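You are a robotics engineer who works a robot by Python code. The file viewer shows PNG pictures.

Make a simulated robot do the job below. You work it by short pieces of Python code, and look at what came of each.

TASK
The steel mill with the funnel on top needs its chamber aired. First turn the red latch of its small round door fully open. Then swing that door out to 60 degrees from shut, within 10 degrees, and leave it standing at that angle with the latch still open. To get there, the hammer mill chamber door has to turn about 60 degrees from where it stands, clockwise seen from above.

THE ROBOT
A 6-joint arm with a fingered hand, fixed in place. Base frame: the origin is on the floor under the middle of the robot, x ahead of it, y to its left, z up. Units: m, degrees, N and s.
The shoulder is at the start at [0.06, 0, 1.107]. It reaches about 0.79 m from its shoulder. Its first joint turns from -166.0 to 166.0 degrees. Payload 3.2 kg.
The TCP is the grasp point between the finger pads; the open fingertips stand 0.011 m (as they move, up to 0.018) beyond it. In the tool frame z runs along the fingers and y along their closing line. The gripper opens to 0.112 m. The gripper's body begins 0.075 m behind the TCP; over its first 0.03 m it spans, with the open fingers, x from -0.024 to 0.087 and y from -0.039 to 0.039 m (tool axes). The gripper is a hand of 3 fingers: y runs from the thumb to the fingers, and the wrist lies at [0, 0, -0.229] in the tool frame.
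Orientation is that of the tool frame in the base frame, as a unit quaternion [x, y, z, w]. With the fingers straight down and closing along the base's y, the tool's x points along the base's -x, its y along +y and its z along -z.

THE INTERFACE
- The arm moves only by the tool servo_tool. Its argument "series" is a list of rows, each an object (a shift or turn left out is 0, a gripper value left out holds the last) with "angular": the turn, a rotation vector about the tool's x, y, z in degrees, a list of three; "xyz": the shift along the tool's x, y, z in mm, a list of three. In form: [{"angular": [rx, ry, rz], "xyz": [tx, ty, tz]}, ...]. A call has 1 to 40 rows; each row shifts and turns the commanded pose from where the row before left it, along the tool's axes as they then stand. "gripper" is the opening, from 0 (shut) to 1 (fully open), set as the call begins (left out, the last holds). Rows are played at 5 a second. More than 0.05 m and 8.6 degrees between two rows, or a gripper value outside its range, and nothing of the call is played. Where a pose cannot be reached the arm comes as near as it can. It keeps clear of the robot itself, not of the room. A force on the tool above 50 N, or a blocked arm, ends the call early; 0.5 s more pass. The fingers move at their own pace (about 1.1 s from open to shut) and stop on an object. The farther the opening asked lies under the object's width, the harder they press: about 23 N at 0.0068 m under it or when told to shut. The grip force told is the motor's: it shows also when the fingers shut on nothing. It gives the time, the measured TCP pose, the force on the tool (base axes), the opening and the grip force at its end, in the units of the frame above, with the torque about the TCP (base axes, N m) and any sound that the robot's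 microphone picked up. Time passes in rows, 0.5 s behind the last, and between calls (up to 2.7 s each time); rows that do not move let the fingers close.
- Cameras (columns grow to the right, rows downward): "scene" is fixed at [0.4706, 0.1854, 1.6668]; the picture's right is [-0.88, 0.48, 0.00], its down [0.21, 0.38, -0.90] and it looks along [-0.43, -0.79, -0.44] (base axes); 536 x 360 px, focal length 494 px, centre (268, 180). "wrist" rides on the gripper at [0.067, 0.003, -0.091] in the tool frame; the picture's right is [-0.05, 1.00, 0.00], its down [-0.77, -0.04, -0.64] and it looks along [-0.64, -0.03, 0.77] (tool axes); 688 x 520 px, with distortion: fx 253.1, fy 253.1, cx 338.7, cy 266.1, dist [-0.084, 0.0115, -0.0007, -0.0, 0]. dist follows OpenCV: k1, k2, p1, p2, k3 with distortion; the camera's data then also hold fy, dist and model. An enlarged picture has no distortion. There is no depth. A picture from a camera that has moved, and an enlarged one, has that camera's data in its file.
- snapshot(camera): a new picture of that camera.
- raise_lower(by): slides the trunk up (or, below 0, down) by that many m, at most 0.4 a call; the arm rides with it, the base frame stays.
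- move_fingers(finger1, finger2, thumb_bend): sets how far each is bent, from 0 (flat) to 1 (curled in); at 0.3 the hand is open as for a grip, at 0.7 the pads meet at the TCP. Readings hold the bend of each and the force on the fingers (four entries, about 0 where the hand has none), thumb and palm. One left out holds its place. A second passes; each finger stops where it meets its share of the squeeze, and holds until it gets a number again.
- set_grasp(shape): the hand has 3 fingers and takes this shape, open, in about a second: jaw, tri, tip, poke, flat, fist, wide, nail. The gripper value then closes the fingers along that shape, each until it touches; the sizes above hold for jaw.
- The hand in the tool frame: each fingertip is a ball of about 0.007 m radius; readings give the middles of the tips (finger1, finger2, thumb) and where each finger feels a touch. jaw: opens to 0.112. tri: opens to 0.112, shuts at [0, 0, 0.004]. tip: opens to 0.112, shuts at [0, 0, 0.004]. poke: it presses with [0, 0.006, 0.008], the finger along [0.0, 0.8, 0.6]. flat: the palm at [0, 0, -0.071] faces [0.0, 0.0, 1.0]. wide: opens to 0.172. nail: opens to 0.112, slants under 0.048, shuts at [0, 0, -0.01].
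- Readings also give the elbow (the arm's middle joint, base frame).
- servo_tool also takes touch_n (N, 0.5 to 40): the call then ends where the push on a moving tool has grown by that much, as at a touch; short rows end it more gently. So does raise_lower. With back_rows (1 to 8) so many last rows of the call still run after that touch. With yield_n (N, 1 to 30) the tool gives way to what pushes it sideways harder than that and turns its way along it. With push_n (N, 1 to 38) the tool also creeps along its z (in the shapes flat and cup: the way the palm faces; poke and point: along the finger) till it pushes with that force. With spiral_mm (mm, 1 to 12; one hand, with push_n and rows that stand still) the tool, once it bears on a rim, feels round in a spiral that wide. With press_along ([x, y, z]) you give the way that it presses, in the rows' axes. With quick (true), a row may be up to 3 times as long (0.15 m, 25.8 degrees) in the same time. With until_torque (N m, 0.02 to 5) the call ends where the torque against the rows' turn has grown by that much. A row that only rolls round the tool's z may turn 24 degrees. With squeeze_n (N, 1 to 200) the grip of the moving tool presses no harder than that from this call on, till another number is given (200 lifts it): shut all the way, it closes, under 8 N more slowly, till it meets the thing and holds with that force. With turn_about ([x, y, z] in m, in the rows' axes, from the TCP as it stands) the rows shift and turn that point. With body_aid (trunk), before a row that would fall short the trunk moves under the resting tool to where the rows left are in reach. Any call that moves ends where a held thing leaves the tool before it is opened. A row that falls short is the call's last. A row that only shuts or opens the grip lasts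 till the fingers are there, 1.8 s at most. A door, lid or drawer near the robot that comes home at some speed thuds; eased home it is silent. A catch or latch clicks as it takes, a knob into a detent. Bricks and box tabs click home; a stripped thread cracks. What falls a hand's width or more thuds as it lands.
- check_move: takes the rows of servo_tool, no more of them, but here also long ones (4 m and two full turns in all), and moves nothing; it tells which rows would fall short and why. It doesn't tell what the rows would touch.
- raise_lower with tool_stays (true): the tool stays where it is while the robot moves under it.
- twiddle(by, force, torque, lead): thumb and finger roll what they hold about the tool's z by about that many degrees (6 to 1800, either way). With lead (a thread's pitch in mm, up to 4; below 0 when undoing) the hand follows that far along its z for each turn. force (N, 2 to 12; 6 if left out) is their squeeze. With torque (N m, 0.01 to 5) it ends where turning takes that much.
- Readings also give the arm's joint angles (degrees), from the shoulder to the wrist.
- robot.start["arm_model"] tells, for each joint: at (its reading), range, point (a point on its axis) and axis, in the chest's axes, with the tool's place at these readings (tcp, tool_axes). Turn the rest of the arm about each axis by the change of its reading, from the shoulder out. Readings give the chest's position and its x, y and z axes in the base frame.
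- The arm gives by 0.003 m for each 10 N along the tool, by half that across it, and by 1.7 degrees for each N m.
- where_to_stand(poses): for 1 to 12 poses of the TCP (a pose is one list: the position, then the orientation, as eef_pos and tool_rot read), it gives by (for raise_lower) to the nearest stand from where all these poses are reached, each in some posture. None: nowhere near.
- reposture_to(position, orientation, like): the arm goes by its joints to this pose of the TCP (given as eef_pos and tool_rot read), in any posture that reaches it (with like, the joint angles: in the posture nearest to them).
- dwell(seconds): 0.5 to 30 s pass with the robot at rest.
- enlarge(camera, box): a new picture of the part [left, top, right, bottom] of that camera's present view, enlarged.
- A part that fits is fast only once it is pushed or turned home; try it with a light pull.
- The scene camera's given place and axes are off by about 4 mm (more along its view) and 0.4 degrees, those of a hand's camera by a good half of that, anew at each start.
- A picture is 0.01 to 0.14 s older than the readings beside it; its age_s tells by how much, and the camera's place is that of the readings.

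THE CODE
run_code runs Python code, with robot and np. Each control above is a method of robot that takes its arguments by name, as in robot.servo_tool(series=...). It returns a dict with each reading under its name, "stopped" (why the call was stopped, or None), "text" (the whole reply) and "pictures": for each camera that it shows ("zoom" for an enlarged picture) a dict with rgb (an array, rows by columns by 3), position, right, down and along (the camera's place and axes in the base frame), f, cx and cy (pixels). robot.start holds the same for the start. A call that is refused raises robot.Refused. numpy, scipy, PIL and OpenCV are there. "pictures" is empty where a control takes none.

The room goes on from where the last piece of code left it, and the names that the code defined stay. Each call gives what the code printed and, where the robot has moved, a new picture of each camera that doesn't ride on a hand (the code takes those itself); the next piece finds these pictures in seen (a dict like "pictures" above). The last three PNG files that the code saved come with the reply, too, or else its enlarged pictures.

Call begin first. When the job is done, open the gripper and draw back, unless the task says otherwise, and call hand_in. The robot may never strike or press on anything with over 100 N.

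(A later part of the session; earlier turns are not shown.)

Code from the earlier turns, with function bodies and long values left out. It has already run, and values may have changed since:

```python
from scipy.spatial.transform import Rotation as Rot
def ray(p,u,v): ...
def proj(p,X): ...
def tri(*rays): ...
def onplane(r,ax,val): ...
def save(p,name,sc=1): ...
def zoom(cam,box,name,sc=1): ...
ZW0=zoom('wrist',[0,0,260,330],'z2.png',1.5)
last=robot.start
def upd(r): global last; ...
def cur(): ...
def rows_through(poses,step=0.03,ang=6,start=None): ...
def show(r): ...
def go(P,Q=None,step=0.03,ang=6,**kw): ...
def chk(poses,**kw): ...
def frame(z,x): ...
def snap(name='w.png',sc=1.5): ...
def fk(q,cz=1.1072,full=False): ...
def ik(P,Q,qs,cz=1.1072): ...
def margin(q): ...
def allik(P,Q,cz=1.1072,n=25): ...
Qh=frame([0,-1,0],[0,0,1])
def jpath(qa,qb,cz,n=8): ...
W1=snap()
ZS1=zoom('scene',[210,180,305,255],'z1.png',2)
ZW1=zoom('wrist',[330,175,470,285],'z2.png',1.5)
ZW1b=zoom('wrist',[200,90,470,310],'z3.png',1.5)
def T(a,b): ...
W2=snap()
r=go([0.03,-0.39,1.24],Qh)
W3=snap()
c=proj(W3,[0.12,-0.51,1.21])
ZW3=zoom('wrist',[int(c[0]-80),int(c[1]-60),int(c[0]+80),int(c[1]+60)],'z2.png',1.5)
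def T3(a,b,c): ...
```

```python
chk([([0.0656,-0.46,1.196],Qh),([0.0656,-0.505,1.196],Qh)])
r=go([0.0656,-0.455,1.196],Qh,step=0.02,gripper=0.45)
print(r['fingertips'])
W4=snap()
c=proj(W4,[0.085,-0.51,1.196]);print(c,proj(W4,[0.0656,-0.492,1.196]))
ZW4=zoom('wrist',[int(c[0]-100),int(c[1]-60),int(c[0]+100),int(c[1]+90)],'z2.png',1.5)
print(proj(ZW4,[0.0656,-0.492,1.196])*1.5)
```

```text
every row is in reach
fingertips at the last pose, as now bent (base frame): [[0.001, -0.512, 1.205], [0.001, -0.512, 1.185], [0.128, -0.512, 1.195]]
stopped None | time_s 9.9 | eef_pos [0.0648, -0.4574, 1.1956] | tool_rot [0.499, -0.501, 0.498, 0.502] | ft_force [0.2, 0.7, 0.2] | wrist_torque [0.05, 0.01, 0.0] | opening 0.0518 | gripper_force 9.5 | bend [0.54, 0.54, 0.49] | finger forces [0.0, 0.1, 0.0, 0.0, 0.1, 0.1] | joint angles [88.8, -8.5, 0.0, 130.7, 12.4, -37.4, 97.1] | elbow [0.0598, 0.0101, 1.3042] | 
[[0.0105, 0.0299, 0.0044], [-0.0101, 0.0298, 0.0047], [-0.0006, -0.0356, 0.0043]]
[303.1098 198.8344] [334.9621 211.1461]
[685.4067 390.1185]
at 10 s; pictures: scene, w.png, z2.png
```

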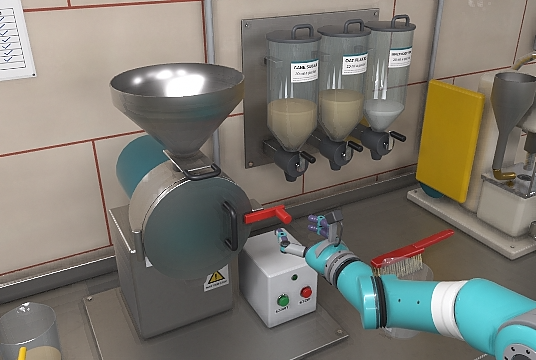

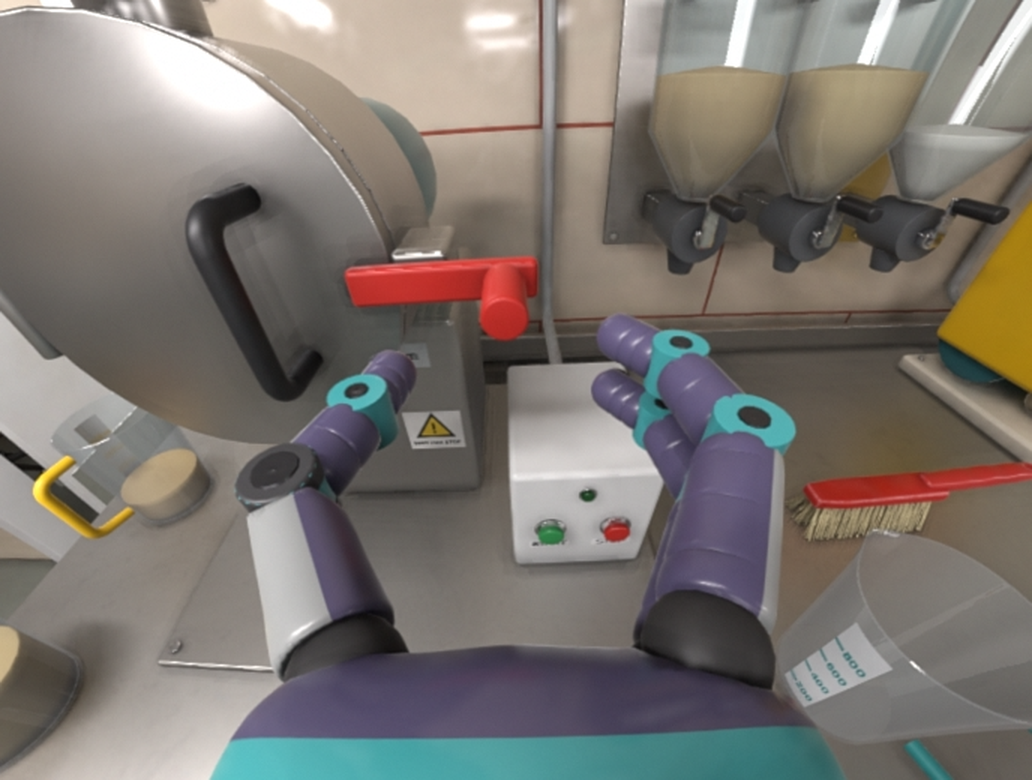

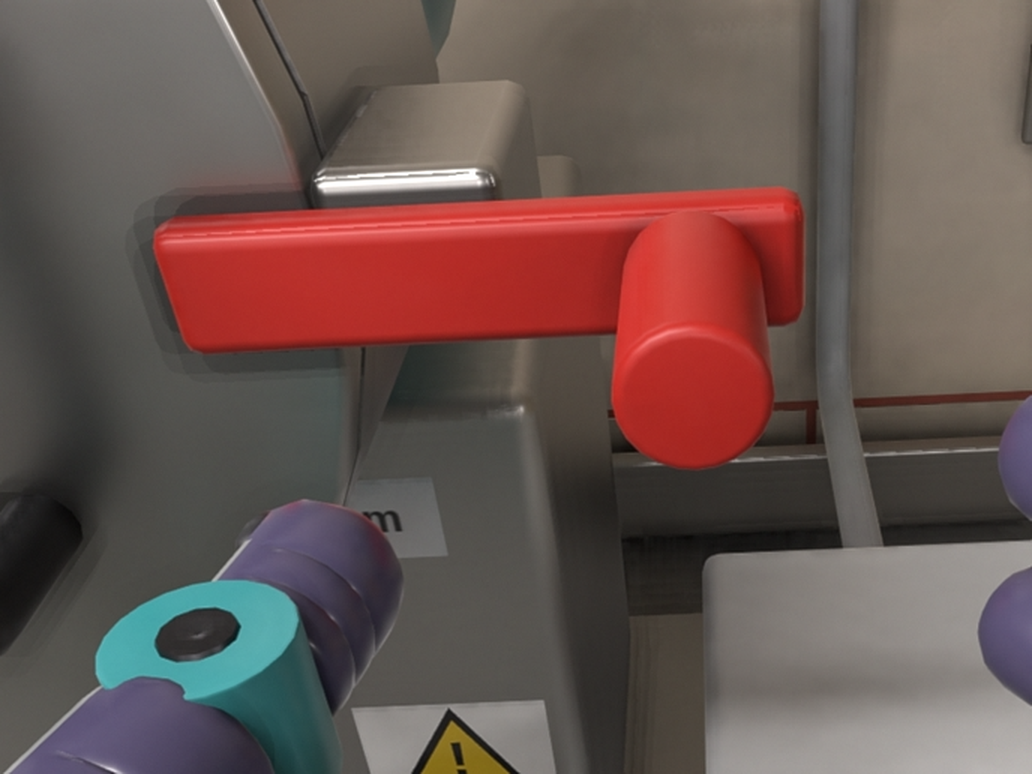

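```python
print(tri(ray(ZW1,812/1.5,518/1.5),ray(ZW3,903/1.5,533/1.5),ray(ZW4,693/1.5,398/1.5)))
r=go([0.065,-0.508,1.1955],Qh,step=0.01,touch_n=5)
Z=[{'xyz':[0,0,0],'angular':[0,0,0]}]
if not r['stopped']:
    r=upd(robot.servo_tool(series=Z*8,gripper=0,squeeze_n=10));show(r);print(r['text'])
W5=snap()
```

```text
(array([ 0.0653, -0.4923,  1.1954]), [0.0006, 0.0005, 0.0007])
stopped None | time_s 12.4 | eef_pos [0.065, -0.5084, 1.1951] | tool_rot [0.502, -0.499, 0.5, 0.499] | ft_force [-0.3, -0.8, -0.7] | wrist_torque [0.0, 0.0, 0.02] | opening 0.0507 | gripper_force 0.1 | bend [0.52, 0.52, 0.52] | finger forces [0.0, 0.0, 0.1, 0.1, 0.0, 0.0] | joint angles [89.0, 0.9, 0.0, 120.4, 10.8, -36.2, 97.8] | elbow [0.0621, -0.0363, 1.303] | 
stopped None | time_s 15.6 | eef_pos [0.0655, -0.5087, 1.195] | tool_rot [0.502, -0.499, 0.499, 0.499] | ft_force [1.5, -0.8, -0.4] | wrist_torque [0.01, 0.01, 0.0] | opening 0.01 | gripper_force 9.7 | bend [0.67, 0.67, 0.66] | finger forces [3.7, 3.6, 0.1, 0.1, 9.2, 0.0] | joint angles [88.9, 1.0, 0.0, 120.3, 10.9, -36.2, 97.8] | elbow [0.0621, -0.0363, 1.303] | 
  >> touch: [[0.0061, 0.0078, 0.0041], [-0.006, 0.008, 0.0044], [0.0007, -0.0081, 0.0039]]
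time_s: 15.6
eef_pos: [0.0655, -0.5087, 1.195]
tool_rot: [0.502, -0.499, 0.499, 0.499]
ft_force: [1.5, -0.8, -0.4]
mean force: [0.71, -0.14, -0.04]
wrist_torque: [0.01, 0.01, 0.0]
opening: 0.01
gripper_force: 9.7
shape: jaw
bend: [0.67, 0.67, 0.66]
finger forces: [3.7, 3.6, 0.1, 0.1, 9.2, 0.0]
fingertips: [[0.0095, 0.0113, 0.0048], [-0.0107, 0.0109, 0.004], [0.0008, -0.0132, 0.0032]]
touch: [[0.0061, 0.0078, 0.0041], [-0.006, 0.008, 0.0044], [0.0007, -0.0081, 0.0039]]
joint angles: [88.9, 1.0, 0.0, 120.3, 10.9, -36.2, 97.8]
elbow: [0.0621, -0.0363, 1.303]
joints allow a turn about the tool's z of: [70.0, -270.0]
trunk travel left (down, up): [-0.49, 0.1]
chest position: [0.0012, 0.0007, 1.0079]
chest axes: [[1.0, 0.0001, -0.0002], [-0.0001, 1.0, 0.0001], [0.0002, -0.0001, 1.0]]
at 16 s; pictures: scene, w.png
```

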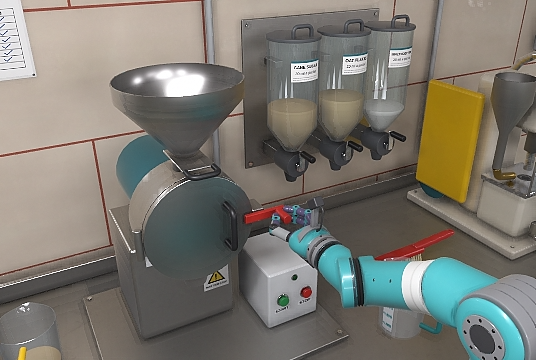

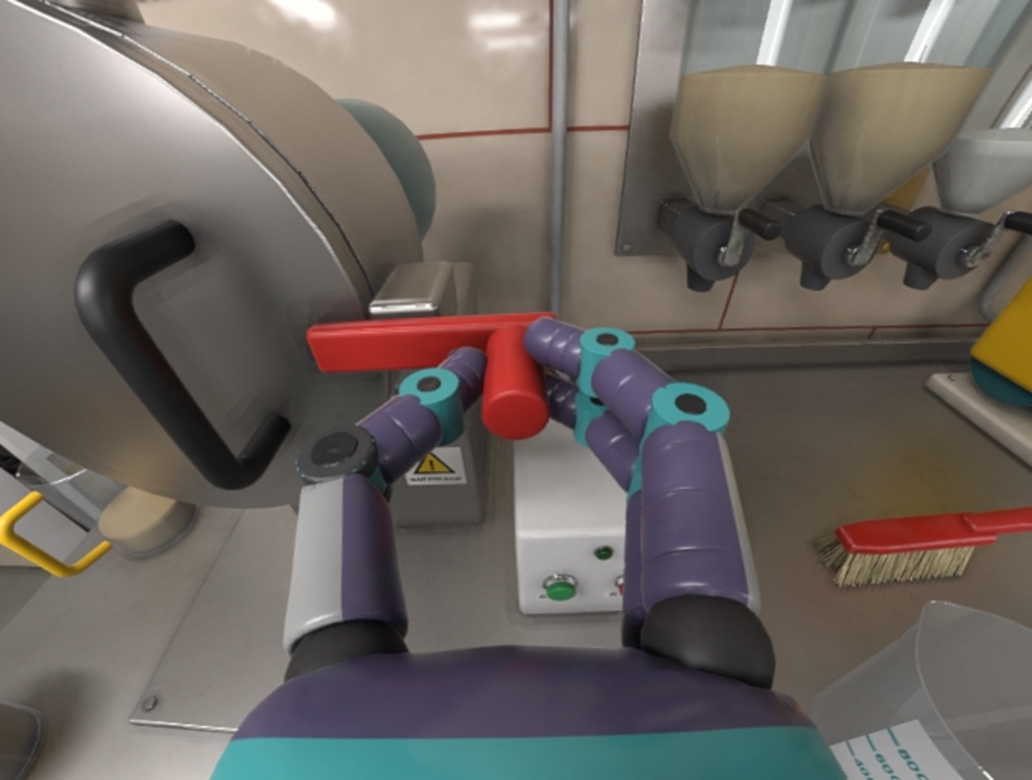

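```python
PV=np.array([0.104,-0.5085,1.1952]);RL=0.0386
def lpose(th,k=1.0):
    t=np.radians(th)
    return PV+RL*np.array([-np.cos(t),0,np.sin(t)]), Qh*Rot.from_rotvec([0,0,-t*k])
def lang():
    p=cur()[0]-PV; return np.degrees(np.arctan2(p[2],-p[0])),np.hypot(p[0],p[2])
r=upd(robot.servo_tool(series=rows_through([lpose(a) for a in (2,4,6,8,10)])+Z*2,touch_n=5));show(r);print(r.get('mean force'),lang(),r['fingertips'])
W6=snap()
```

```text
stopped None | time_s 17.2 | eef_pos [0.067, -0.5073, 1.1988] | tool_rot [0.543, -0.455, 0.456, 0.54] | ft_force [2.8, -2.5, -1.5] | wrist_torque [0.01, -0.01, 0.03] | opening 0.01 | gripper_force 10.0 | bend [0.67, 0.67, 0.66] | finger forces [3.4, 4.5, 0.1, 0.0, 9.5, 0.1] | joint angles [89.0, 0.5, 0.0, 119.8, 10.4, -35.0, 87.8] | elbow [0.0598, -0.0369, 1.2997] | 
  >> touch: [[0.0061, 0.0065, 0.0041], [-0.0058, 0.0075, 0.0037], [0.0003, -0.0087, 0.0039]]
[2.5, -2.3, -1.32] (np.float64(5.557232209550892), np.float64(0.03717472259479551)) [[0.0095, 0.0113, 0.0048], [-0.0107, 0.0109, 0.004], [0.0004, -0.0132, 0.0034]]
at 17 s; pictures: scene, w.png
```

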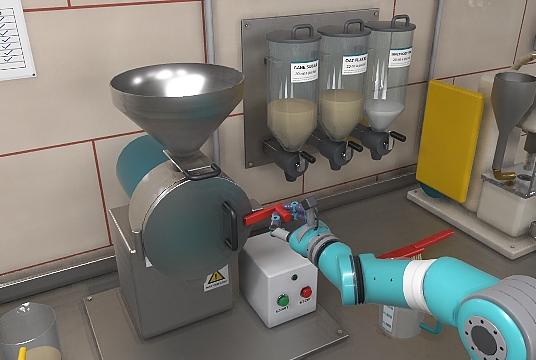

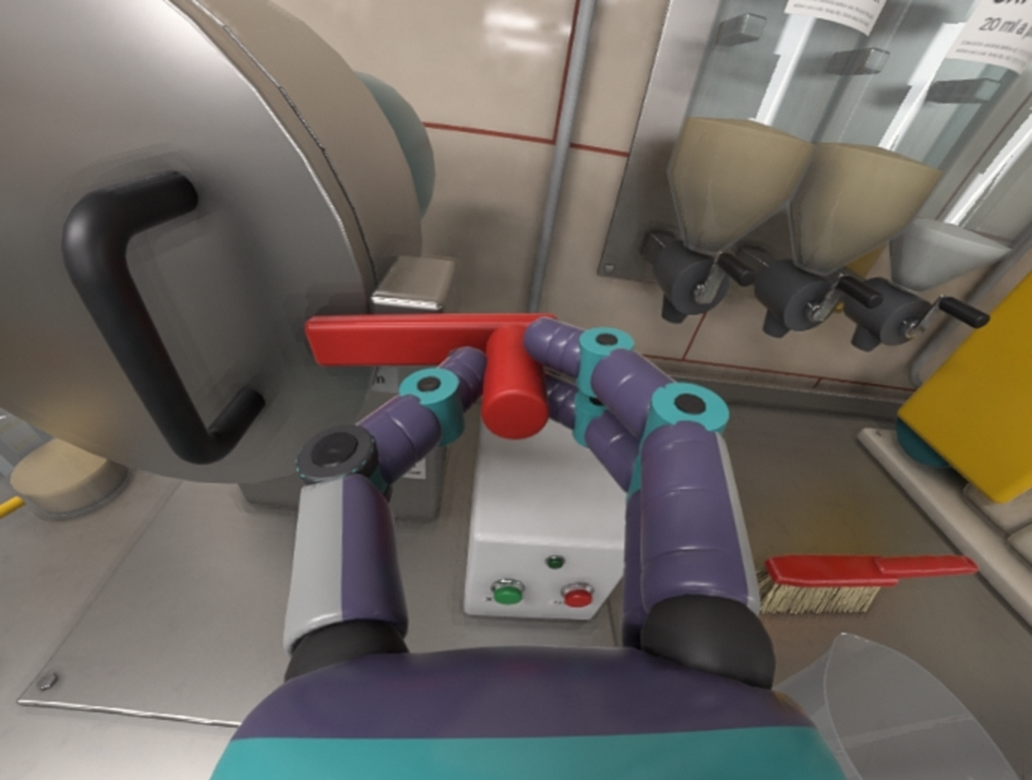

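```python
r=upd(robot.servo_tool(series=rows_through([lpose(a) for a in range(10,46,5)],start=lpose(8))+Z*2,touch_n=7));show(r);print(r.get('mean force'),lang(),r['fingertips'])
W6=snap()
```

```text
stopped stopped in row 10: the force on the tool changed by as much as was asked; the commanded pose now lies on the row's line, as far along as the tool got | time_s 19.7 | eef_pos [0.0787, -0.5086, 1.2216] | tool_rot [0.658, -0.257, 0.259, 0.658] | ft_force [3.1, -0.5, -4.8] | wrist_torque [0.02, 0.03, 0.0] | opening 0.01 | gripper_force 9.7 | bend [0.68, 0.68, 0.66] | finger forces [3.1, 3.8, 0.0, 0.0, 11.4, 0.1] | joint angles [86.7, -0.9, 0.0, 116.4, 14.3, -29.8, 44.3] | elbow [0.0646, -0.0266, 1.3036] | 
  >> touch: [[0.0055, 0.0054, 0.0043], [-0.0059, 0.0072, 0.0044], [-0.0016, -0.009, 0.0042]]
[2.66, 0.74, -6.33] (np.float64(46.218875235131286), np.float64(0.03656569430490823)) [[0.01, 0.0088, 0.0043], [-0.0107, 0.0098, 0.0039], [0.0007, -0.0136, 0.004]]
at 20 s; pictures: scene, w.png
```

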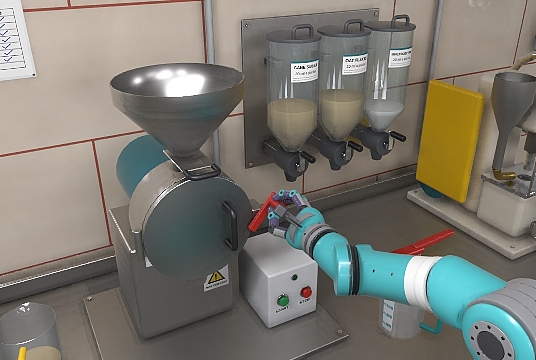

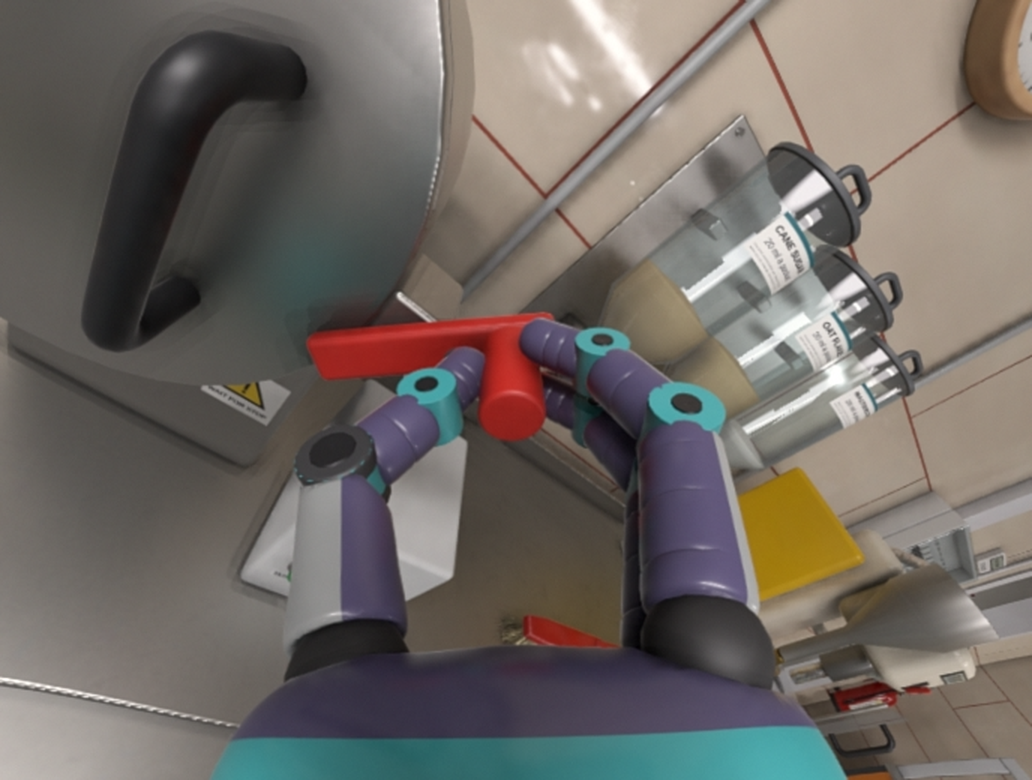

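```python
def P_(W,u,v,y,sc=1.5): return onplane(ray(W,u/sc,v/sc),1,y)
a0=P_(W5,515,412,-0.4925);a1=P_(W6,512,414,-0.4925)
b0=P_(W5,320,371,-0.5285);b1=P_(W6,322,379,-0.5285)
print(a0,a1,b0,b1)
c=lambda p:complex(p[0],p[2])
rot=(c(b1)-c(a1))/(c(b0)-c(a0));print(abs(rot),np.degrees(np.angle(rot)))
rot/=abs(rot)
print((c(a1)-rot*c(a0))/(1-rot),(c(b1)-rot*c(b0))/(1-rot))
ZW6=zoom('wrist',[180,150,400,315],'z2.png',1.5)
```

```text
[ 0.0647 -0.4925  1.1945] [ 0.0778 -0.4925  1.223 ] [ 0.1358 -0.5285  1.1852] [ 0.1172 -0.5285  1.1634]
0.9968537806241214 -49.085905357354925
(0.10240469695918542+1.1944734489201883j) (0.10254849956691721+1.1947037187540053j)
at 20 s; pictures: z2.png
```

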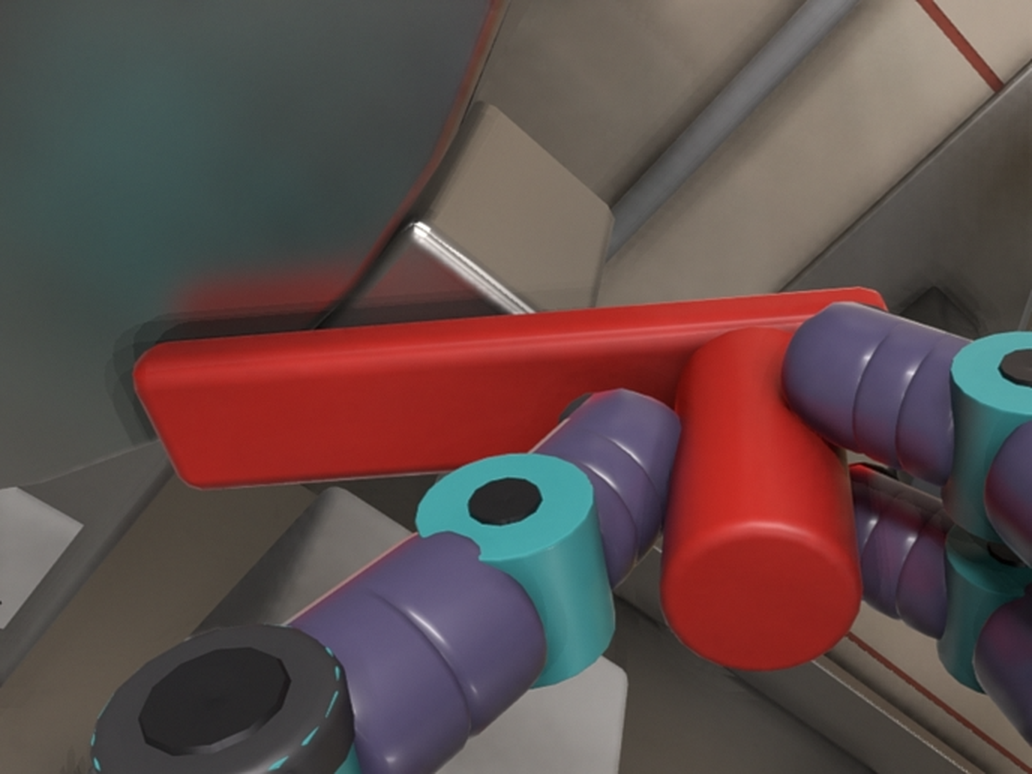

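```python
PV=np.array([0.1025,-0.5085,1.1946]);RL=0.036
p,Q=cur();st=(p-np.array([2.7,0,-6.3])*0.0002,Q)
r=upd(robot.servo_tool(series=rows_through([lpose(a) for a in range(50,81,5)],start=st)+Z*2,touch_n=8));show(r);print(r.get('mean force'),lang(),r['fingertips'])
W7=snap()
```

```text
stopped None | time_s 21.7 | eef_pos [0.0948, -0.5087, 1.2298] | tool_rot [0.705, -0.063, 0.067, 0.703] | ft_force [0.2, 2.0, -8.3] | wrist_torque [0.07, 0.0, 0.0] | opening 0.01 | gripper_force 10.1 | bend [0.69, 0.68, 0.66] | finger forces [2.6, 4.3, 0.0, 0.0, 12.7, 0.0] | joint angles [83.2, -1.0, 0.0, 114.5, 23.2, -28.0, 2.9] | elbow [0.0634, -0.0302, 1.3016] | 
  >> touch: [[0.0066, 0.0058, 0.0043], [-0.0061, 0.0074, 0.0037], [-0.0013, -0.0083, 0.0043]]
[-0.47, 1.75, -7.27] (np.float64(77.66091272167378), np.float64(0.03603234657915014)) [[0.01, 0.0088, 0.0043], [-0.0107, 0.0098, 0.0039], [0.0007, -0.0136, 0.004]]
at 22 s; pictures: scene, w.png
```

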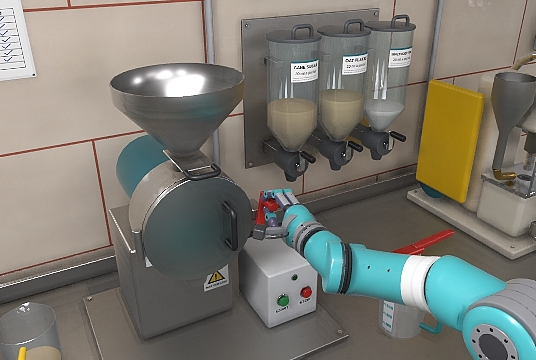

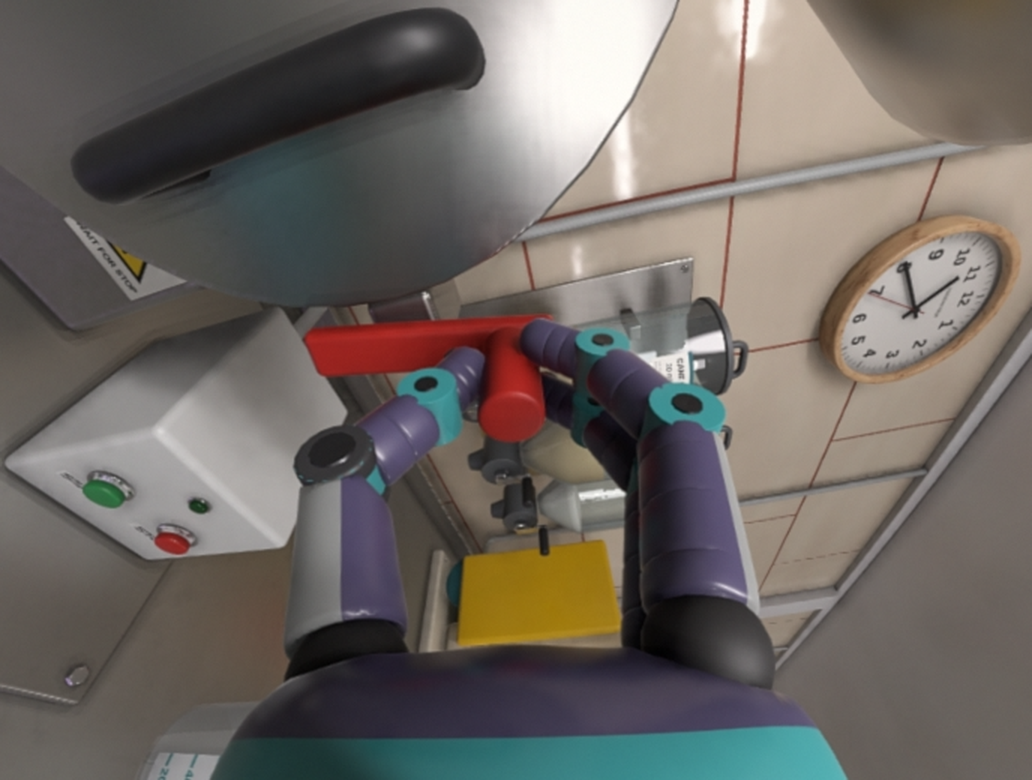

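```python
st=lpose(80);RL=0.0345
r=upd(robot.servo_tool(series=rows_through([lpose(a) for a in (80,83,86,89,92)],start=st)+Z*3,touch_n=8));show(r);print(r.get('mean force'),lang(),r['fingertips'])
def latch_angle(W,ka=(512,414)):
    return P_(W,*ka,-0.4925)
W8=snap()
k=P_(W8,512,414,-0.4925);print(k,np.degrees(np.arctan2(k[2]-1.1946,0.1025-k[0])))
```

```text
stopped None | time_s 23.5 | eef_pos [0.0998, -0.507, 1.2285] | tool_rot [0.707, 0.01, -0.007, 0.708] | ft_force [-2.1, 0.0, -2.1] | wrist_torque [0.01, -0.07, -0.02] | opening 0.0099 | gripper_force 10.2 | bend [0.68, 0.68, 0.66] | finger forces [3.5, 6.3, 0.0, 0.0, 9.7, 0.1] | joint angles [81.8, -0.7, 0.0, 114.6, 26.5, -29.2, -11.4] | elbow [0.0618, -0.029, 1.3045] | 
  >> touch: [[0.0068, 0.0064, 0.0041], [-0.0076, 0.0069, 0.0042], [0.0001, -0.0082, 0.0034]]
[-2.33, 0.7, -2.08] (np.float64(85.44623202084136), np.float64(0.03400735214626372)) [[0.0101, 0.0104, 0.0043], [-0.0107, 0.0098, 0.0039], [-0.0005, -0.0132, 0.0041]]
[ 0.1009 -0.4925  1.2297] 87.42855160823696
at 24 s; pictures: scene, w.png
```

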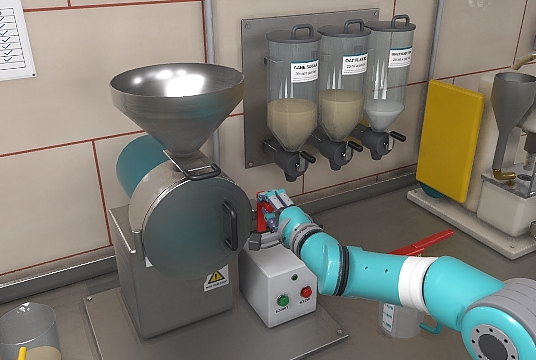

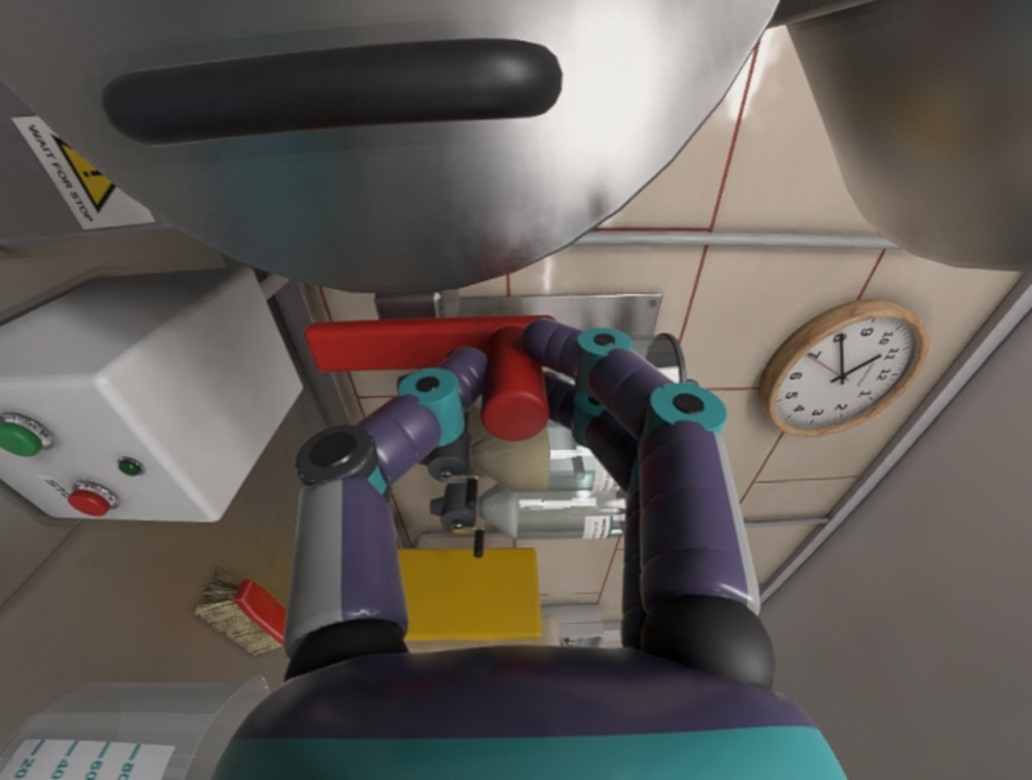

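```python
def bar_angle(W):
    im=W['rgb'].astype(int)
    red=(im[...,0]>1.8*im[...,1])&(im[...,0]>1.8*im[...,2])&(im[...,0]>50)
    pts=[]
    for u in range(214,262):
        col=np.where(red[205:262,u])[0]
        if len(col)>5: pts.append(onplane(ray(W,u,205+col.max()+0.5),1,-0.5285))
    pts=np.array(pts);d=np.linalg.svd(pts-pts.mean(0))[2][0]
    if d@(pts[-1]-pts[0])<0:d=-d
    return np.degrees(np.arctan2(d[2],-d[0]))
print([round(bar_angle(W),1) for W in (W5,W6,W7,W8)])
a=92
for i in range(4):
    r=upd(robot.servo_tool(series=rows_through([lpose(a+1.5),lpose(a+3)],start=lpose(a))+Z*3,touch_n=6));a+=3
    W9=snap()
    print(a,r['stopped'],r.get('mean force'),r['wrist_torque'],r['eef_pos'],lang(),round(bar_angle(W9),1),r['finger forces'])
    if r['stopped'] or abs(r['mean force'][0])>6: break
```

```text
[np.float64(-0.1), np.float64(48.4), np.float64(80.1), np.float64(90.7)]
95 None [-6.18, -0.86, -1.26] [0.03, -0.07, 0.01] [0.1001, -0.5068, 1.2283] (np.float64(85.92646583889136), np.float64(0.03378535185550077)) 91.2 [2.9, 8.5, 0.0, 0.0, 9.4, 0.0]
at 25 s; pictures: scene, w.png
```

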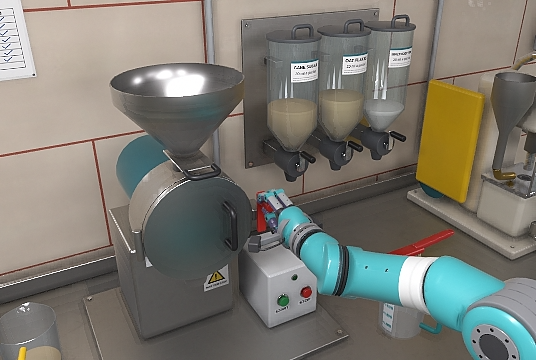

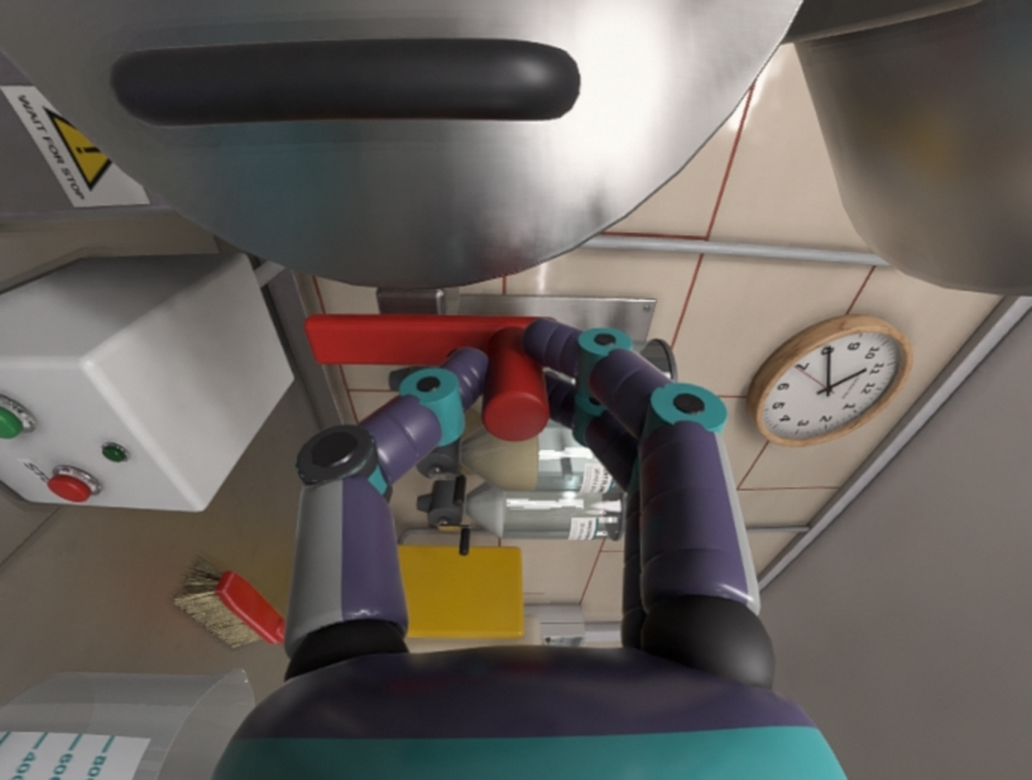

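```python
r=upd(robot.servo_tool(series=rows_through([lpose(93)],start=lpose(95))+Z*2));print(r.get('mean force'))
r=upd(robot.servo_tool(series=Z*6,gripper=0.45));show(r)
p,Q=cur()
r=go(p+[0,0.07,0],Q,step=0.015,touch_n=6)
W10=snap()
ZS2=zoom('scene',[200,170,305,255],'z1.png',1.5)
```

```text
[-4.46, -0.28, -0.94]
stopped None | time_s 28.9 | eef_pos [0.0997, -0.5071, 1.2283] | tool_rot [0.707, 0.018, -0.018, 0.706] | ft_force [0.9, -0.7, -0.1] | wrist_torque [-0.02, -0.01, -0.03] | opening 0.0507 | gripper_force 0.0 | bend [0.52, 0.52, 0.52] | finger forces [0.1, 0.0, 0.0, 0.0, 0.0, 0.1] | joint angles [81.8, -0.7, 0.0, 114.5, 27.2, -29.0, -13.7] | elbow [0.0635, -0.0297, 1.3023] | 
stopped None | time_s 32.0 | eef_pos [0.1043, -0.4387, 1.2278] | tool_rot [0.707, 0.019, -0.018, 0.707] | ft_force [0.1, 0.1, -0.3] | wrist_torque [0.0, 0.0, 0.01] | opening 0.0507 | gripper_force 0.0 | bend [0.52, 0.52, 0.52] | finger forces [0.0, 0.1, 0.1, 0.0, 0.0, 0.1] | joint angles [78.1, -14.2, 0.0, 127.9, 35.3, -30.5, -20.3] | elbow [0.056, 0.0385, 1.3013] |
at 32 s; pictures: scene, w.png, z1.png
```

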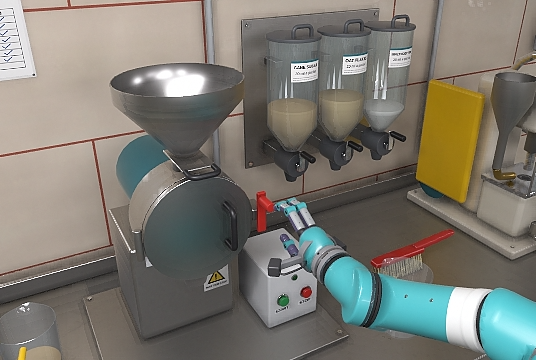

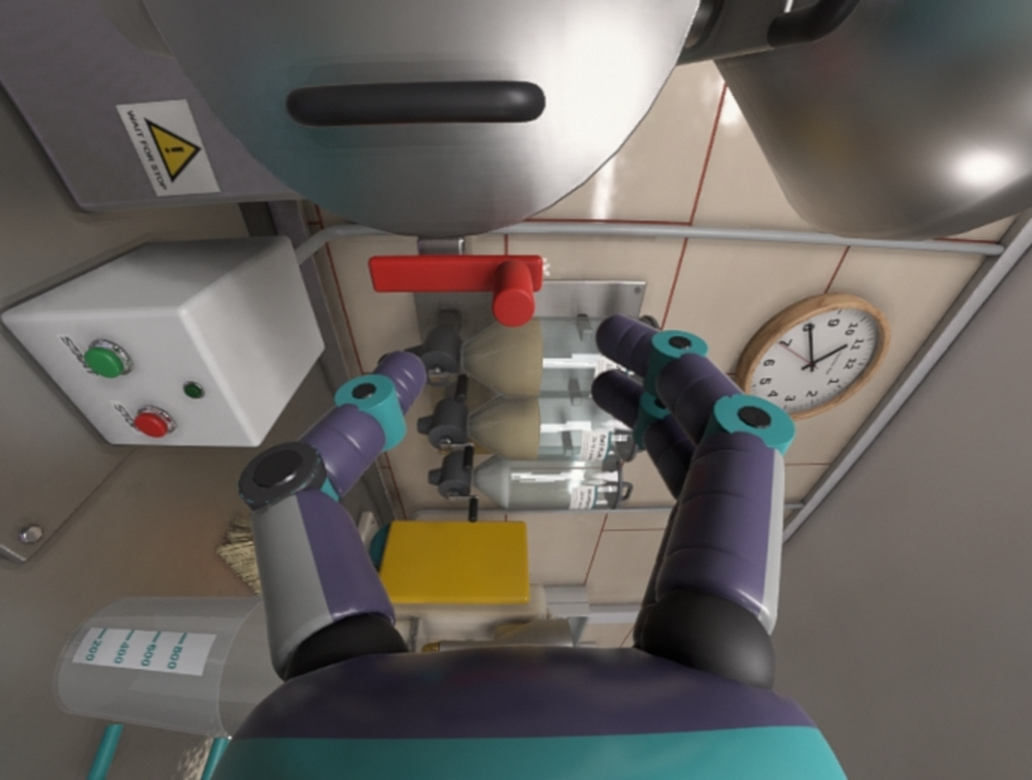

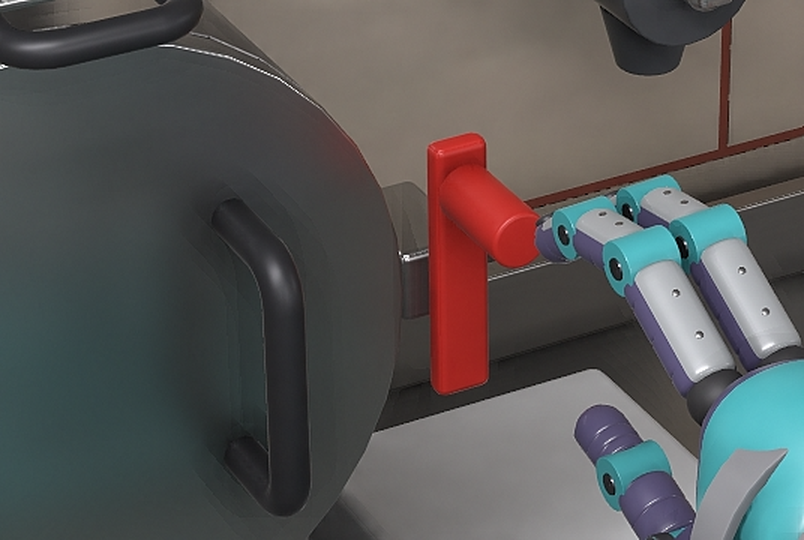

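```python
H=np.array([0.332,-0.540,1.193]);HB=np.array([0.171,-0.503,1.193])
def Rz(a): return Rot.from_rotvec([0,0,np.radians(a)])
def dpose(a,yaw,back=0):
    Q=Rz(yaw)*Qh
    return H+Rz(-a).apply(HB-H)-Q.apply([0,0,back+0.001]),Q
q=np.array(last['joint angles']);cz=last['chest position'][2]
q=np.array([75,0,0,120,45,-35,65.])
for a,yaw,b in [(0,10,0.06),(0,10,0),(15,-3,0),(30,-15,0),(45,-28,0),(60,-40,0),(60,-40,0.07),(60,-50,0.07)]:
    P,Q=dpose(a,yaw,b);q,e=ik(P,Q,q,cz);print(a,yaw,b,P,q.round(0),round(e,4),fk(q,cz,True)[2][5].round(2))
print('jug',onplane(ray(W1,215/1.5,625/1.5),2,0.91))
chk([([0.13,-0.43,1.21],Qh*Rot.from_rotvec([0,0,-0.8])),dpose(0,10,0.07),dpose(0,10),dpose(15,-3),dpose(30,-15),dpose(45,-28),dpose(60,-40),dpose(60,-40,0.07)]);
```

```text
0 10 0.06 [ 0.1604 -0.4429  1.193 ] [ 74.  -9.   0. 132.  20. -38.  91.] 0.0 [ 0.12 -0.22  1.19]
0 10 0 [ 0.1708 -0.502   1.193 ] [ 76.   2.   0. 119.  18. -37.  92.] 0.0 [ 0.13 -0.28  1.19]
15 -3 0 [ 0.1861 -0.4616  1.193 ] [ 59.  -0.   0. 123.  65. -53.  63.] 0.0 [ 0.2  -0.23  1.19]
30 -15 0 [ 0.2113 -0.4265  1.193 ] [ 44.   4.   0. 118.  95. -77.  57.] 0.0 [ 0.27 -0.21  1.19]
45 -28 0 [ 0.2448 -0.3991  1.193 ] [  34.   14.    0.  104.  119. -102.   60.] 0.0 [ 0.35 -0.2   1.19]
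60 -40 0 [ 0.2842 -0.3813  1.193 ] [  29.   28.    0.   83.  138. -125.   65.] 0.0 [ 0.43 -0.21  1.19]
60 -40 0.07 [ 0.3292 -0.3277  1.193 ] [  20.   32.    0.   76.  150. -140.   73.] 0.0 [ 0.48 -0.15  1.19]
60 -50 0.07 [ 0.3379 -0.3364  1.193 ] [  23.   43.    0.   55.  165. -160.   80.] 0.0 [ 0.51 -0.19  1.19]
jug [ 0.5479 -0.408   0.91  ]
every row is in reach
fingertips at the last pose, as now bent (base frame): [[0.301, -0.31, 1.205], [0.3, -0.309, 1.185], [0.351, -0.35, 1.195]]
at 32 s; pictures: scene
```

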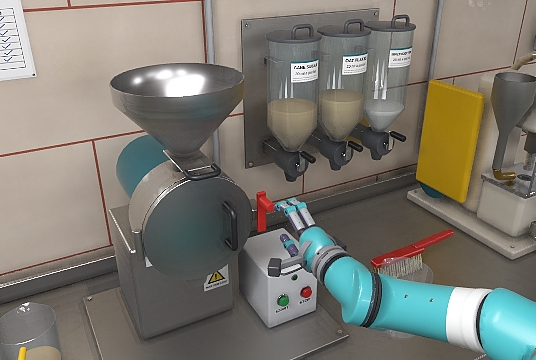

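```python
r=upd(robot.servo_tool(series=rows_through([([0.11,-0.425,1.225],cur()[1]),dpose(0,10,0.07)],0.02,6)+Z*2,gripper=0.4));show(r)
W11=snap()
for X in ([0.171,-0.503,1.232],[0.171,-0.503,1.193],[0.171,-0.503,1.158],[0.332,-0.54,1.226]): print(proj(W11,X)*1.5)
ZW11=zoom('wrist',[120,60,460,315],'z2.png',1.5)
```

```text
stopped None | time_s 36.0 | eef_pos [0.1561, -0.4338, 1.1947] | tool_rot [0.538, -0.457, 0.544, 0.453] | ft_force [1.0, 0.5, 0.4] | wrist_torque [0.0, -0.02, 0.01] | opening 0.045 | gripper_force 0.0 | bend [0.54, 0.54, 0.54] | finger forces [0.0, 0.0, 0.1, 0.0, 0.0, 0.1] | joint angles [74.7, -11.1, 0.0, 133.2, 19.6, -37.8, 92.0] | elbow [0.0546, 0.0223, 1.3035] | 
[499.8331 195.4197]
[505.889  289.4044]
[510.1009 355.2167]
[237.5196 208.91  ]
at 36 s; pictures: scene, w.png, z2.png
```

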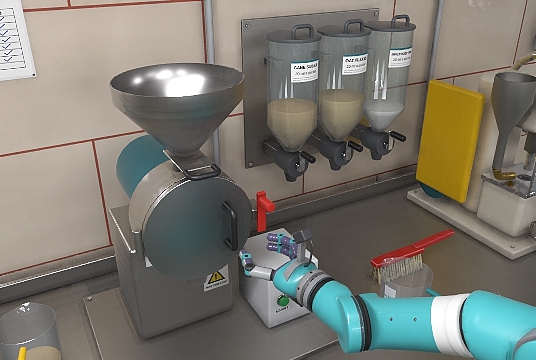

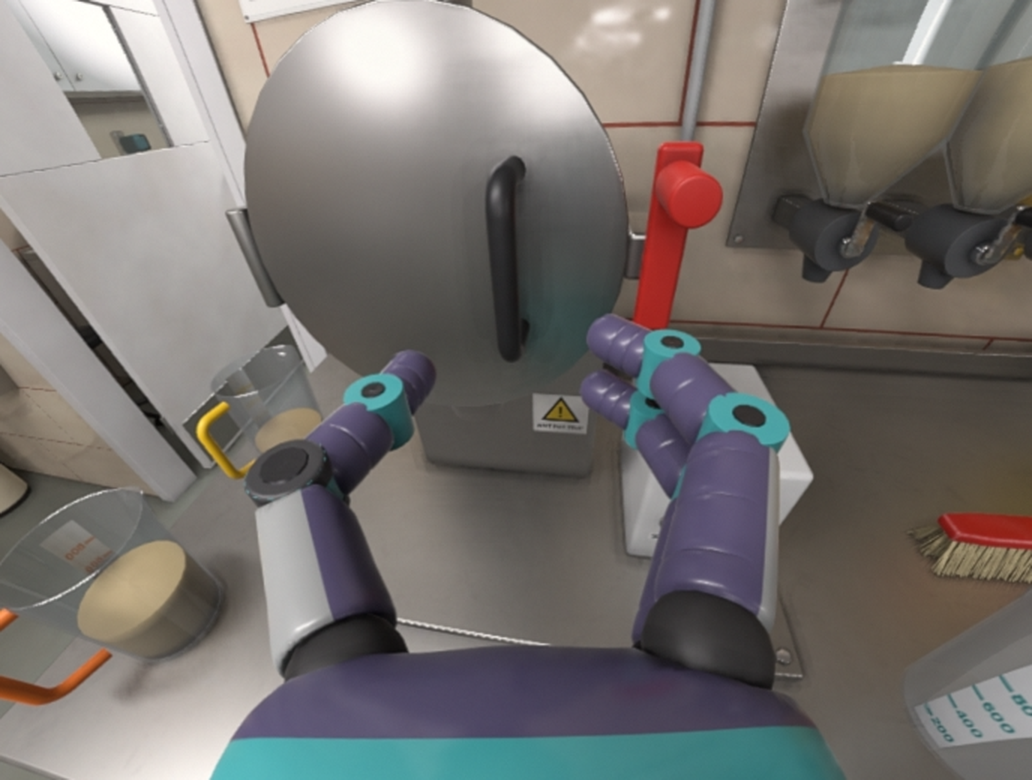

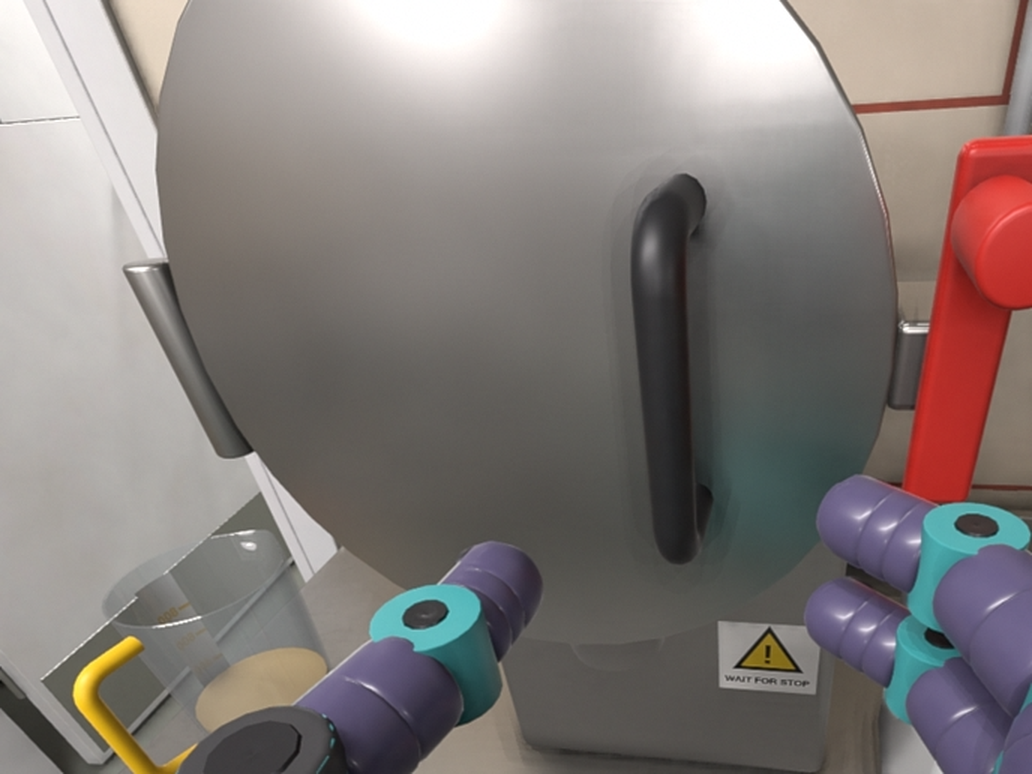

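```python
def vline(*rays):
    A=[];b=[]
    for o,d in rays:
        n=np.array([-d[1],d[0]]);n/=np.linalg.norm(n);A.append(n);b.append(n@o[:2])
    A=np.array(A);b=np.array(b);x=np.linalg.lstsq(A,b,rcond=None)[0];return x,(A@x-b).round(4)
R_=lambda W,u,v,s=1.5:ray(W,u/s,v/s)
bar,e=vline(R_(ZW3,186,450),R_(ZW11,664,400),R_(ZW1,167,500),R_(W10,420,102),R_(W5,150,360));print(bar,e)
hg,e=vline(R_(ZW11,146,266),R_(ZW1b,130,451),R_(W3,99,291),R_(W2,265,302));print(hg,e)
HB=np.array([bar[0],bar[1],1.194]);H=np.array([hg[0],hg[1],1.194])
P,Q=dpose(0,10,-0.001)
r=go(P,Q,step=0.01,touch_n=5)
if not r['stopped']:
    r=upd(robot.servo_tool(series=Z*8,gripper=0,squeeze_n=15));show(r);print(r['fingertips'],r['mean force'])
W12=snap()
```

```text
[ 0.1718 -0.5037] [-0.0009 -0.      0.0003  0.0001  0.0007]
[ 0.3312 -0.5383] [-0.0004 -0.0009 -0.0002  0.0015]
stopped None | time_s 39.3 | eef_pos [0.172, -0.5016, 1.1911] | tool_rot [0.542, -0.457, 0.541, 0.453] | ft_force [-0.3, 0.1, 0.7] | wrist_torque [-0.03, 0.0, 0.02] | opening 0.045 | gripper_force 0.0 | bend [0.54, 0.54, 0.54] | finger forces [0.0, 0.1, 0.0, 0.1, 0.0, 0.0] | joint angles [75.4, 2.4, 0.0, 119.5, 18.1, -37.1, 92.3] | elbow [0.0709, -0.0465, 1.3007] | 
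stopped None | time_s 42.8 | eef_pos [0.1748, -0.5035, 1.1907] | tool_rot [0.543, -0.456, 0.54, 0.453] | ft_force [8.4, -1.2, 0.3] | wrist_torque [0.01, 0.01, -0.04] | opening 0.0 | gripper_force 15.1 | bend [0.72, 0.72, 0.71] | finger forces [2.5, 0.0, 0.1, 0.0, 12.6, 0.0] | joint angles [75.1, 2.7, 0.0, 119.0, 18.9, -37.0, 91.6] | elbow [0.0713, -0.0433, 1.2992] | 
  >> touch: [[0.0083, 0.0036, -0.0021], -, [-0.0005, -0.0028, -0.0046]]
[[0.0097, 0.0044, 0.0016], [-0.0101, 0.0027, 0.0026], [-0.0006, -0.0029, 0.0023]] [3.0, -0.99, 0.01]
at 43 s; pictures: scene, w.png
```

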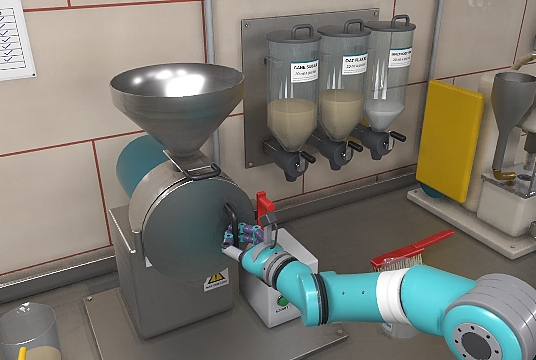

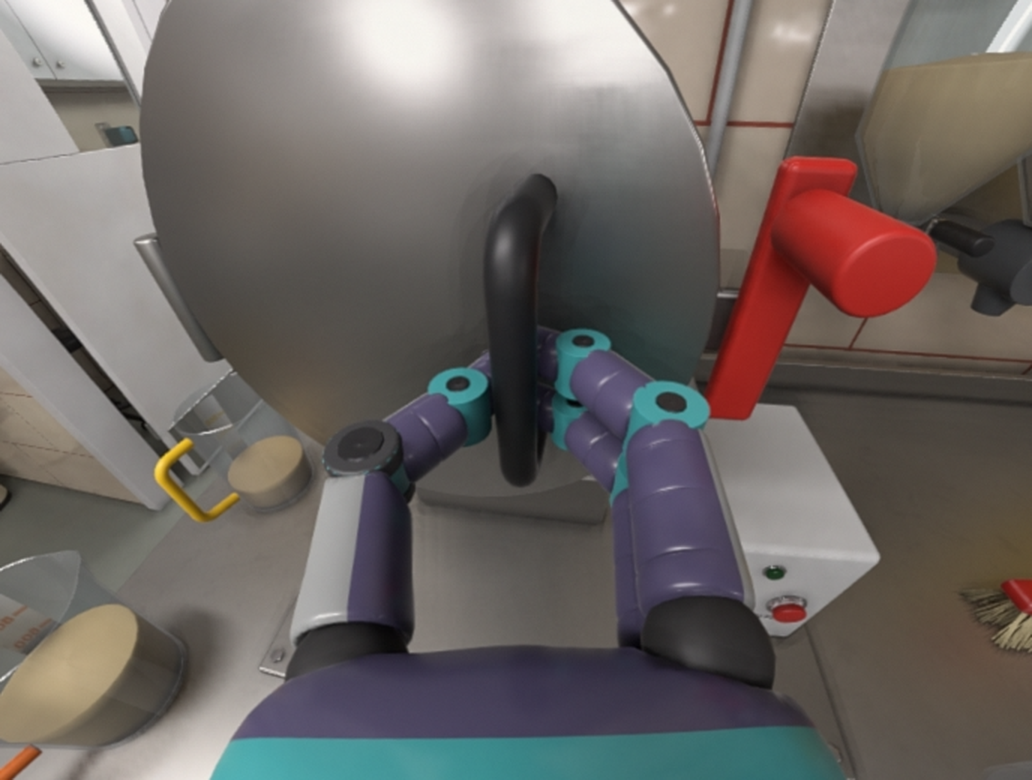

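```python
OFF=0.010
def barpos():
    p,Q=cur(); return p-Q.apply([0,0,OFF])
def dang(b=None):
    b=barpos() if b is None else b
    v=(b-H)[:2];v0=(HB-H)[:2]
    return round(float(np.degrees(np.arctan2(v0[1],v0[0])-np.arctan2(v[1],v[0]))),1),round(float(np.linalg.norm(v)),4)
print(dang(),np.linalg.norm((HB-H)[:2]))
def dp2(a,rad):
    yaw=10-(a-4)*50/56
    Q=Rz(yaw)*Qh
    v=(HB-H);v=v/np.linalg.norm(v)*rad
    P=H+Rz(-a).apply(v)+Q.apply([0,0,OFF]);P[2]=1.191
    return P,Q
RD=0.162
r=upd(robot.servo_tool(series=rows_through([dp2(a,RD) for a in range(4,21,2)])+Z*3,touch_n=15));show(r);print(r['mean force'],dang(),r['fingertips'])
W13=snap()
```

```text
(3.5, 0.1643) 0.16312350691794597
stopped None | time_s 45.5 | eef_pos [0.1937, -0.4618, 1.1921] | tool_rot [0.482, -0.518, 0.481, 0.518] | ft_force [4.4, -4.1, 0.5] | wrist_torque [-0.03, 0.05, -0.06] | opening 0.0 | gripper_force 14.7 | bend [0.73, 0.73, 0.7] | finger forces [0.0, 0.0, 0.1, 0.0, 12.5, 0.1] | joint angles [57.4, 0.7, 0.0, 121.5, 69.0, -55.1, 61.1] | elbow [0.0806, -0.0346, 1.3012] | 
  >> touch: [-, -, [0.0, -0.0014, -0.0027]]
[4.76, -3.04, -0.02] (20.0, 0.1618) [[0.0096, 0.0019, 0.0018], [-0.0106, 0.0025, 0.0016], [0.0003, -0.0017, 0.0024]]
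at 46 s; pictures: scene, w.png
```

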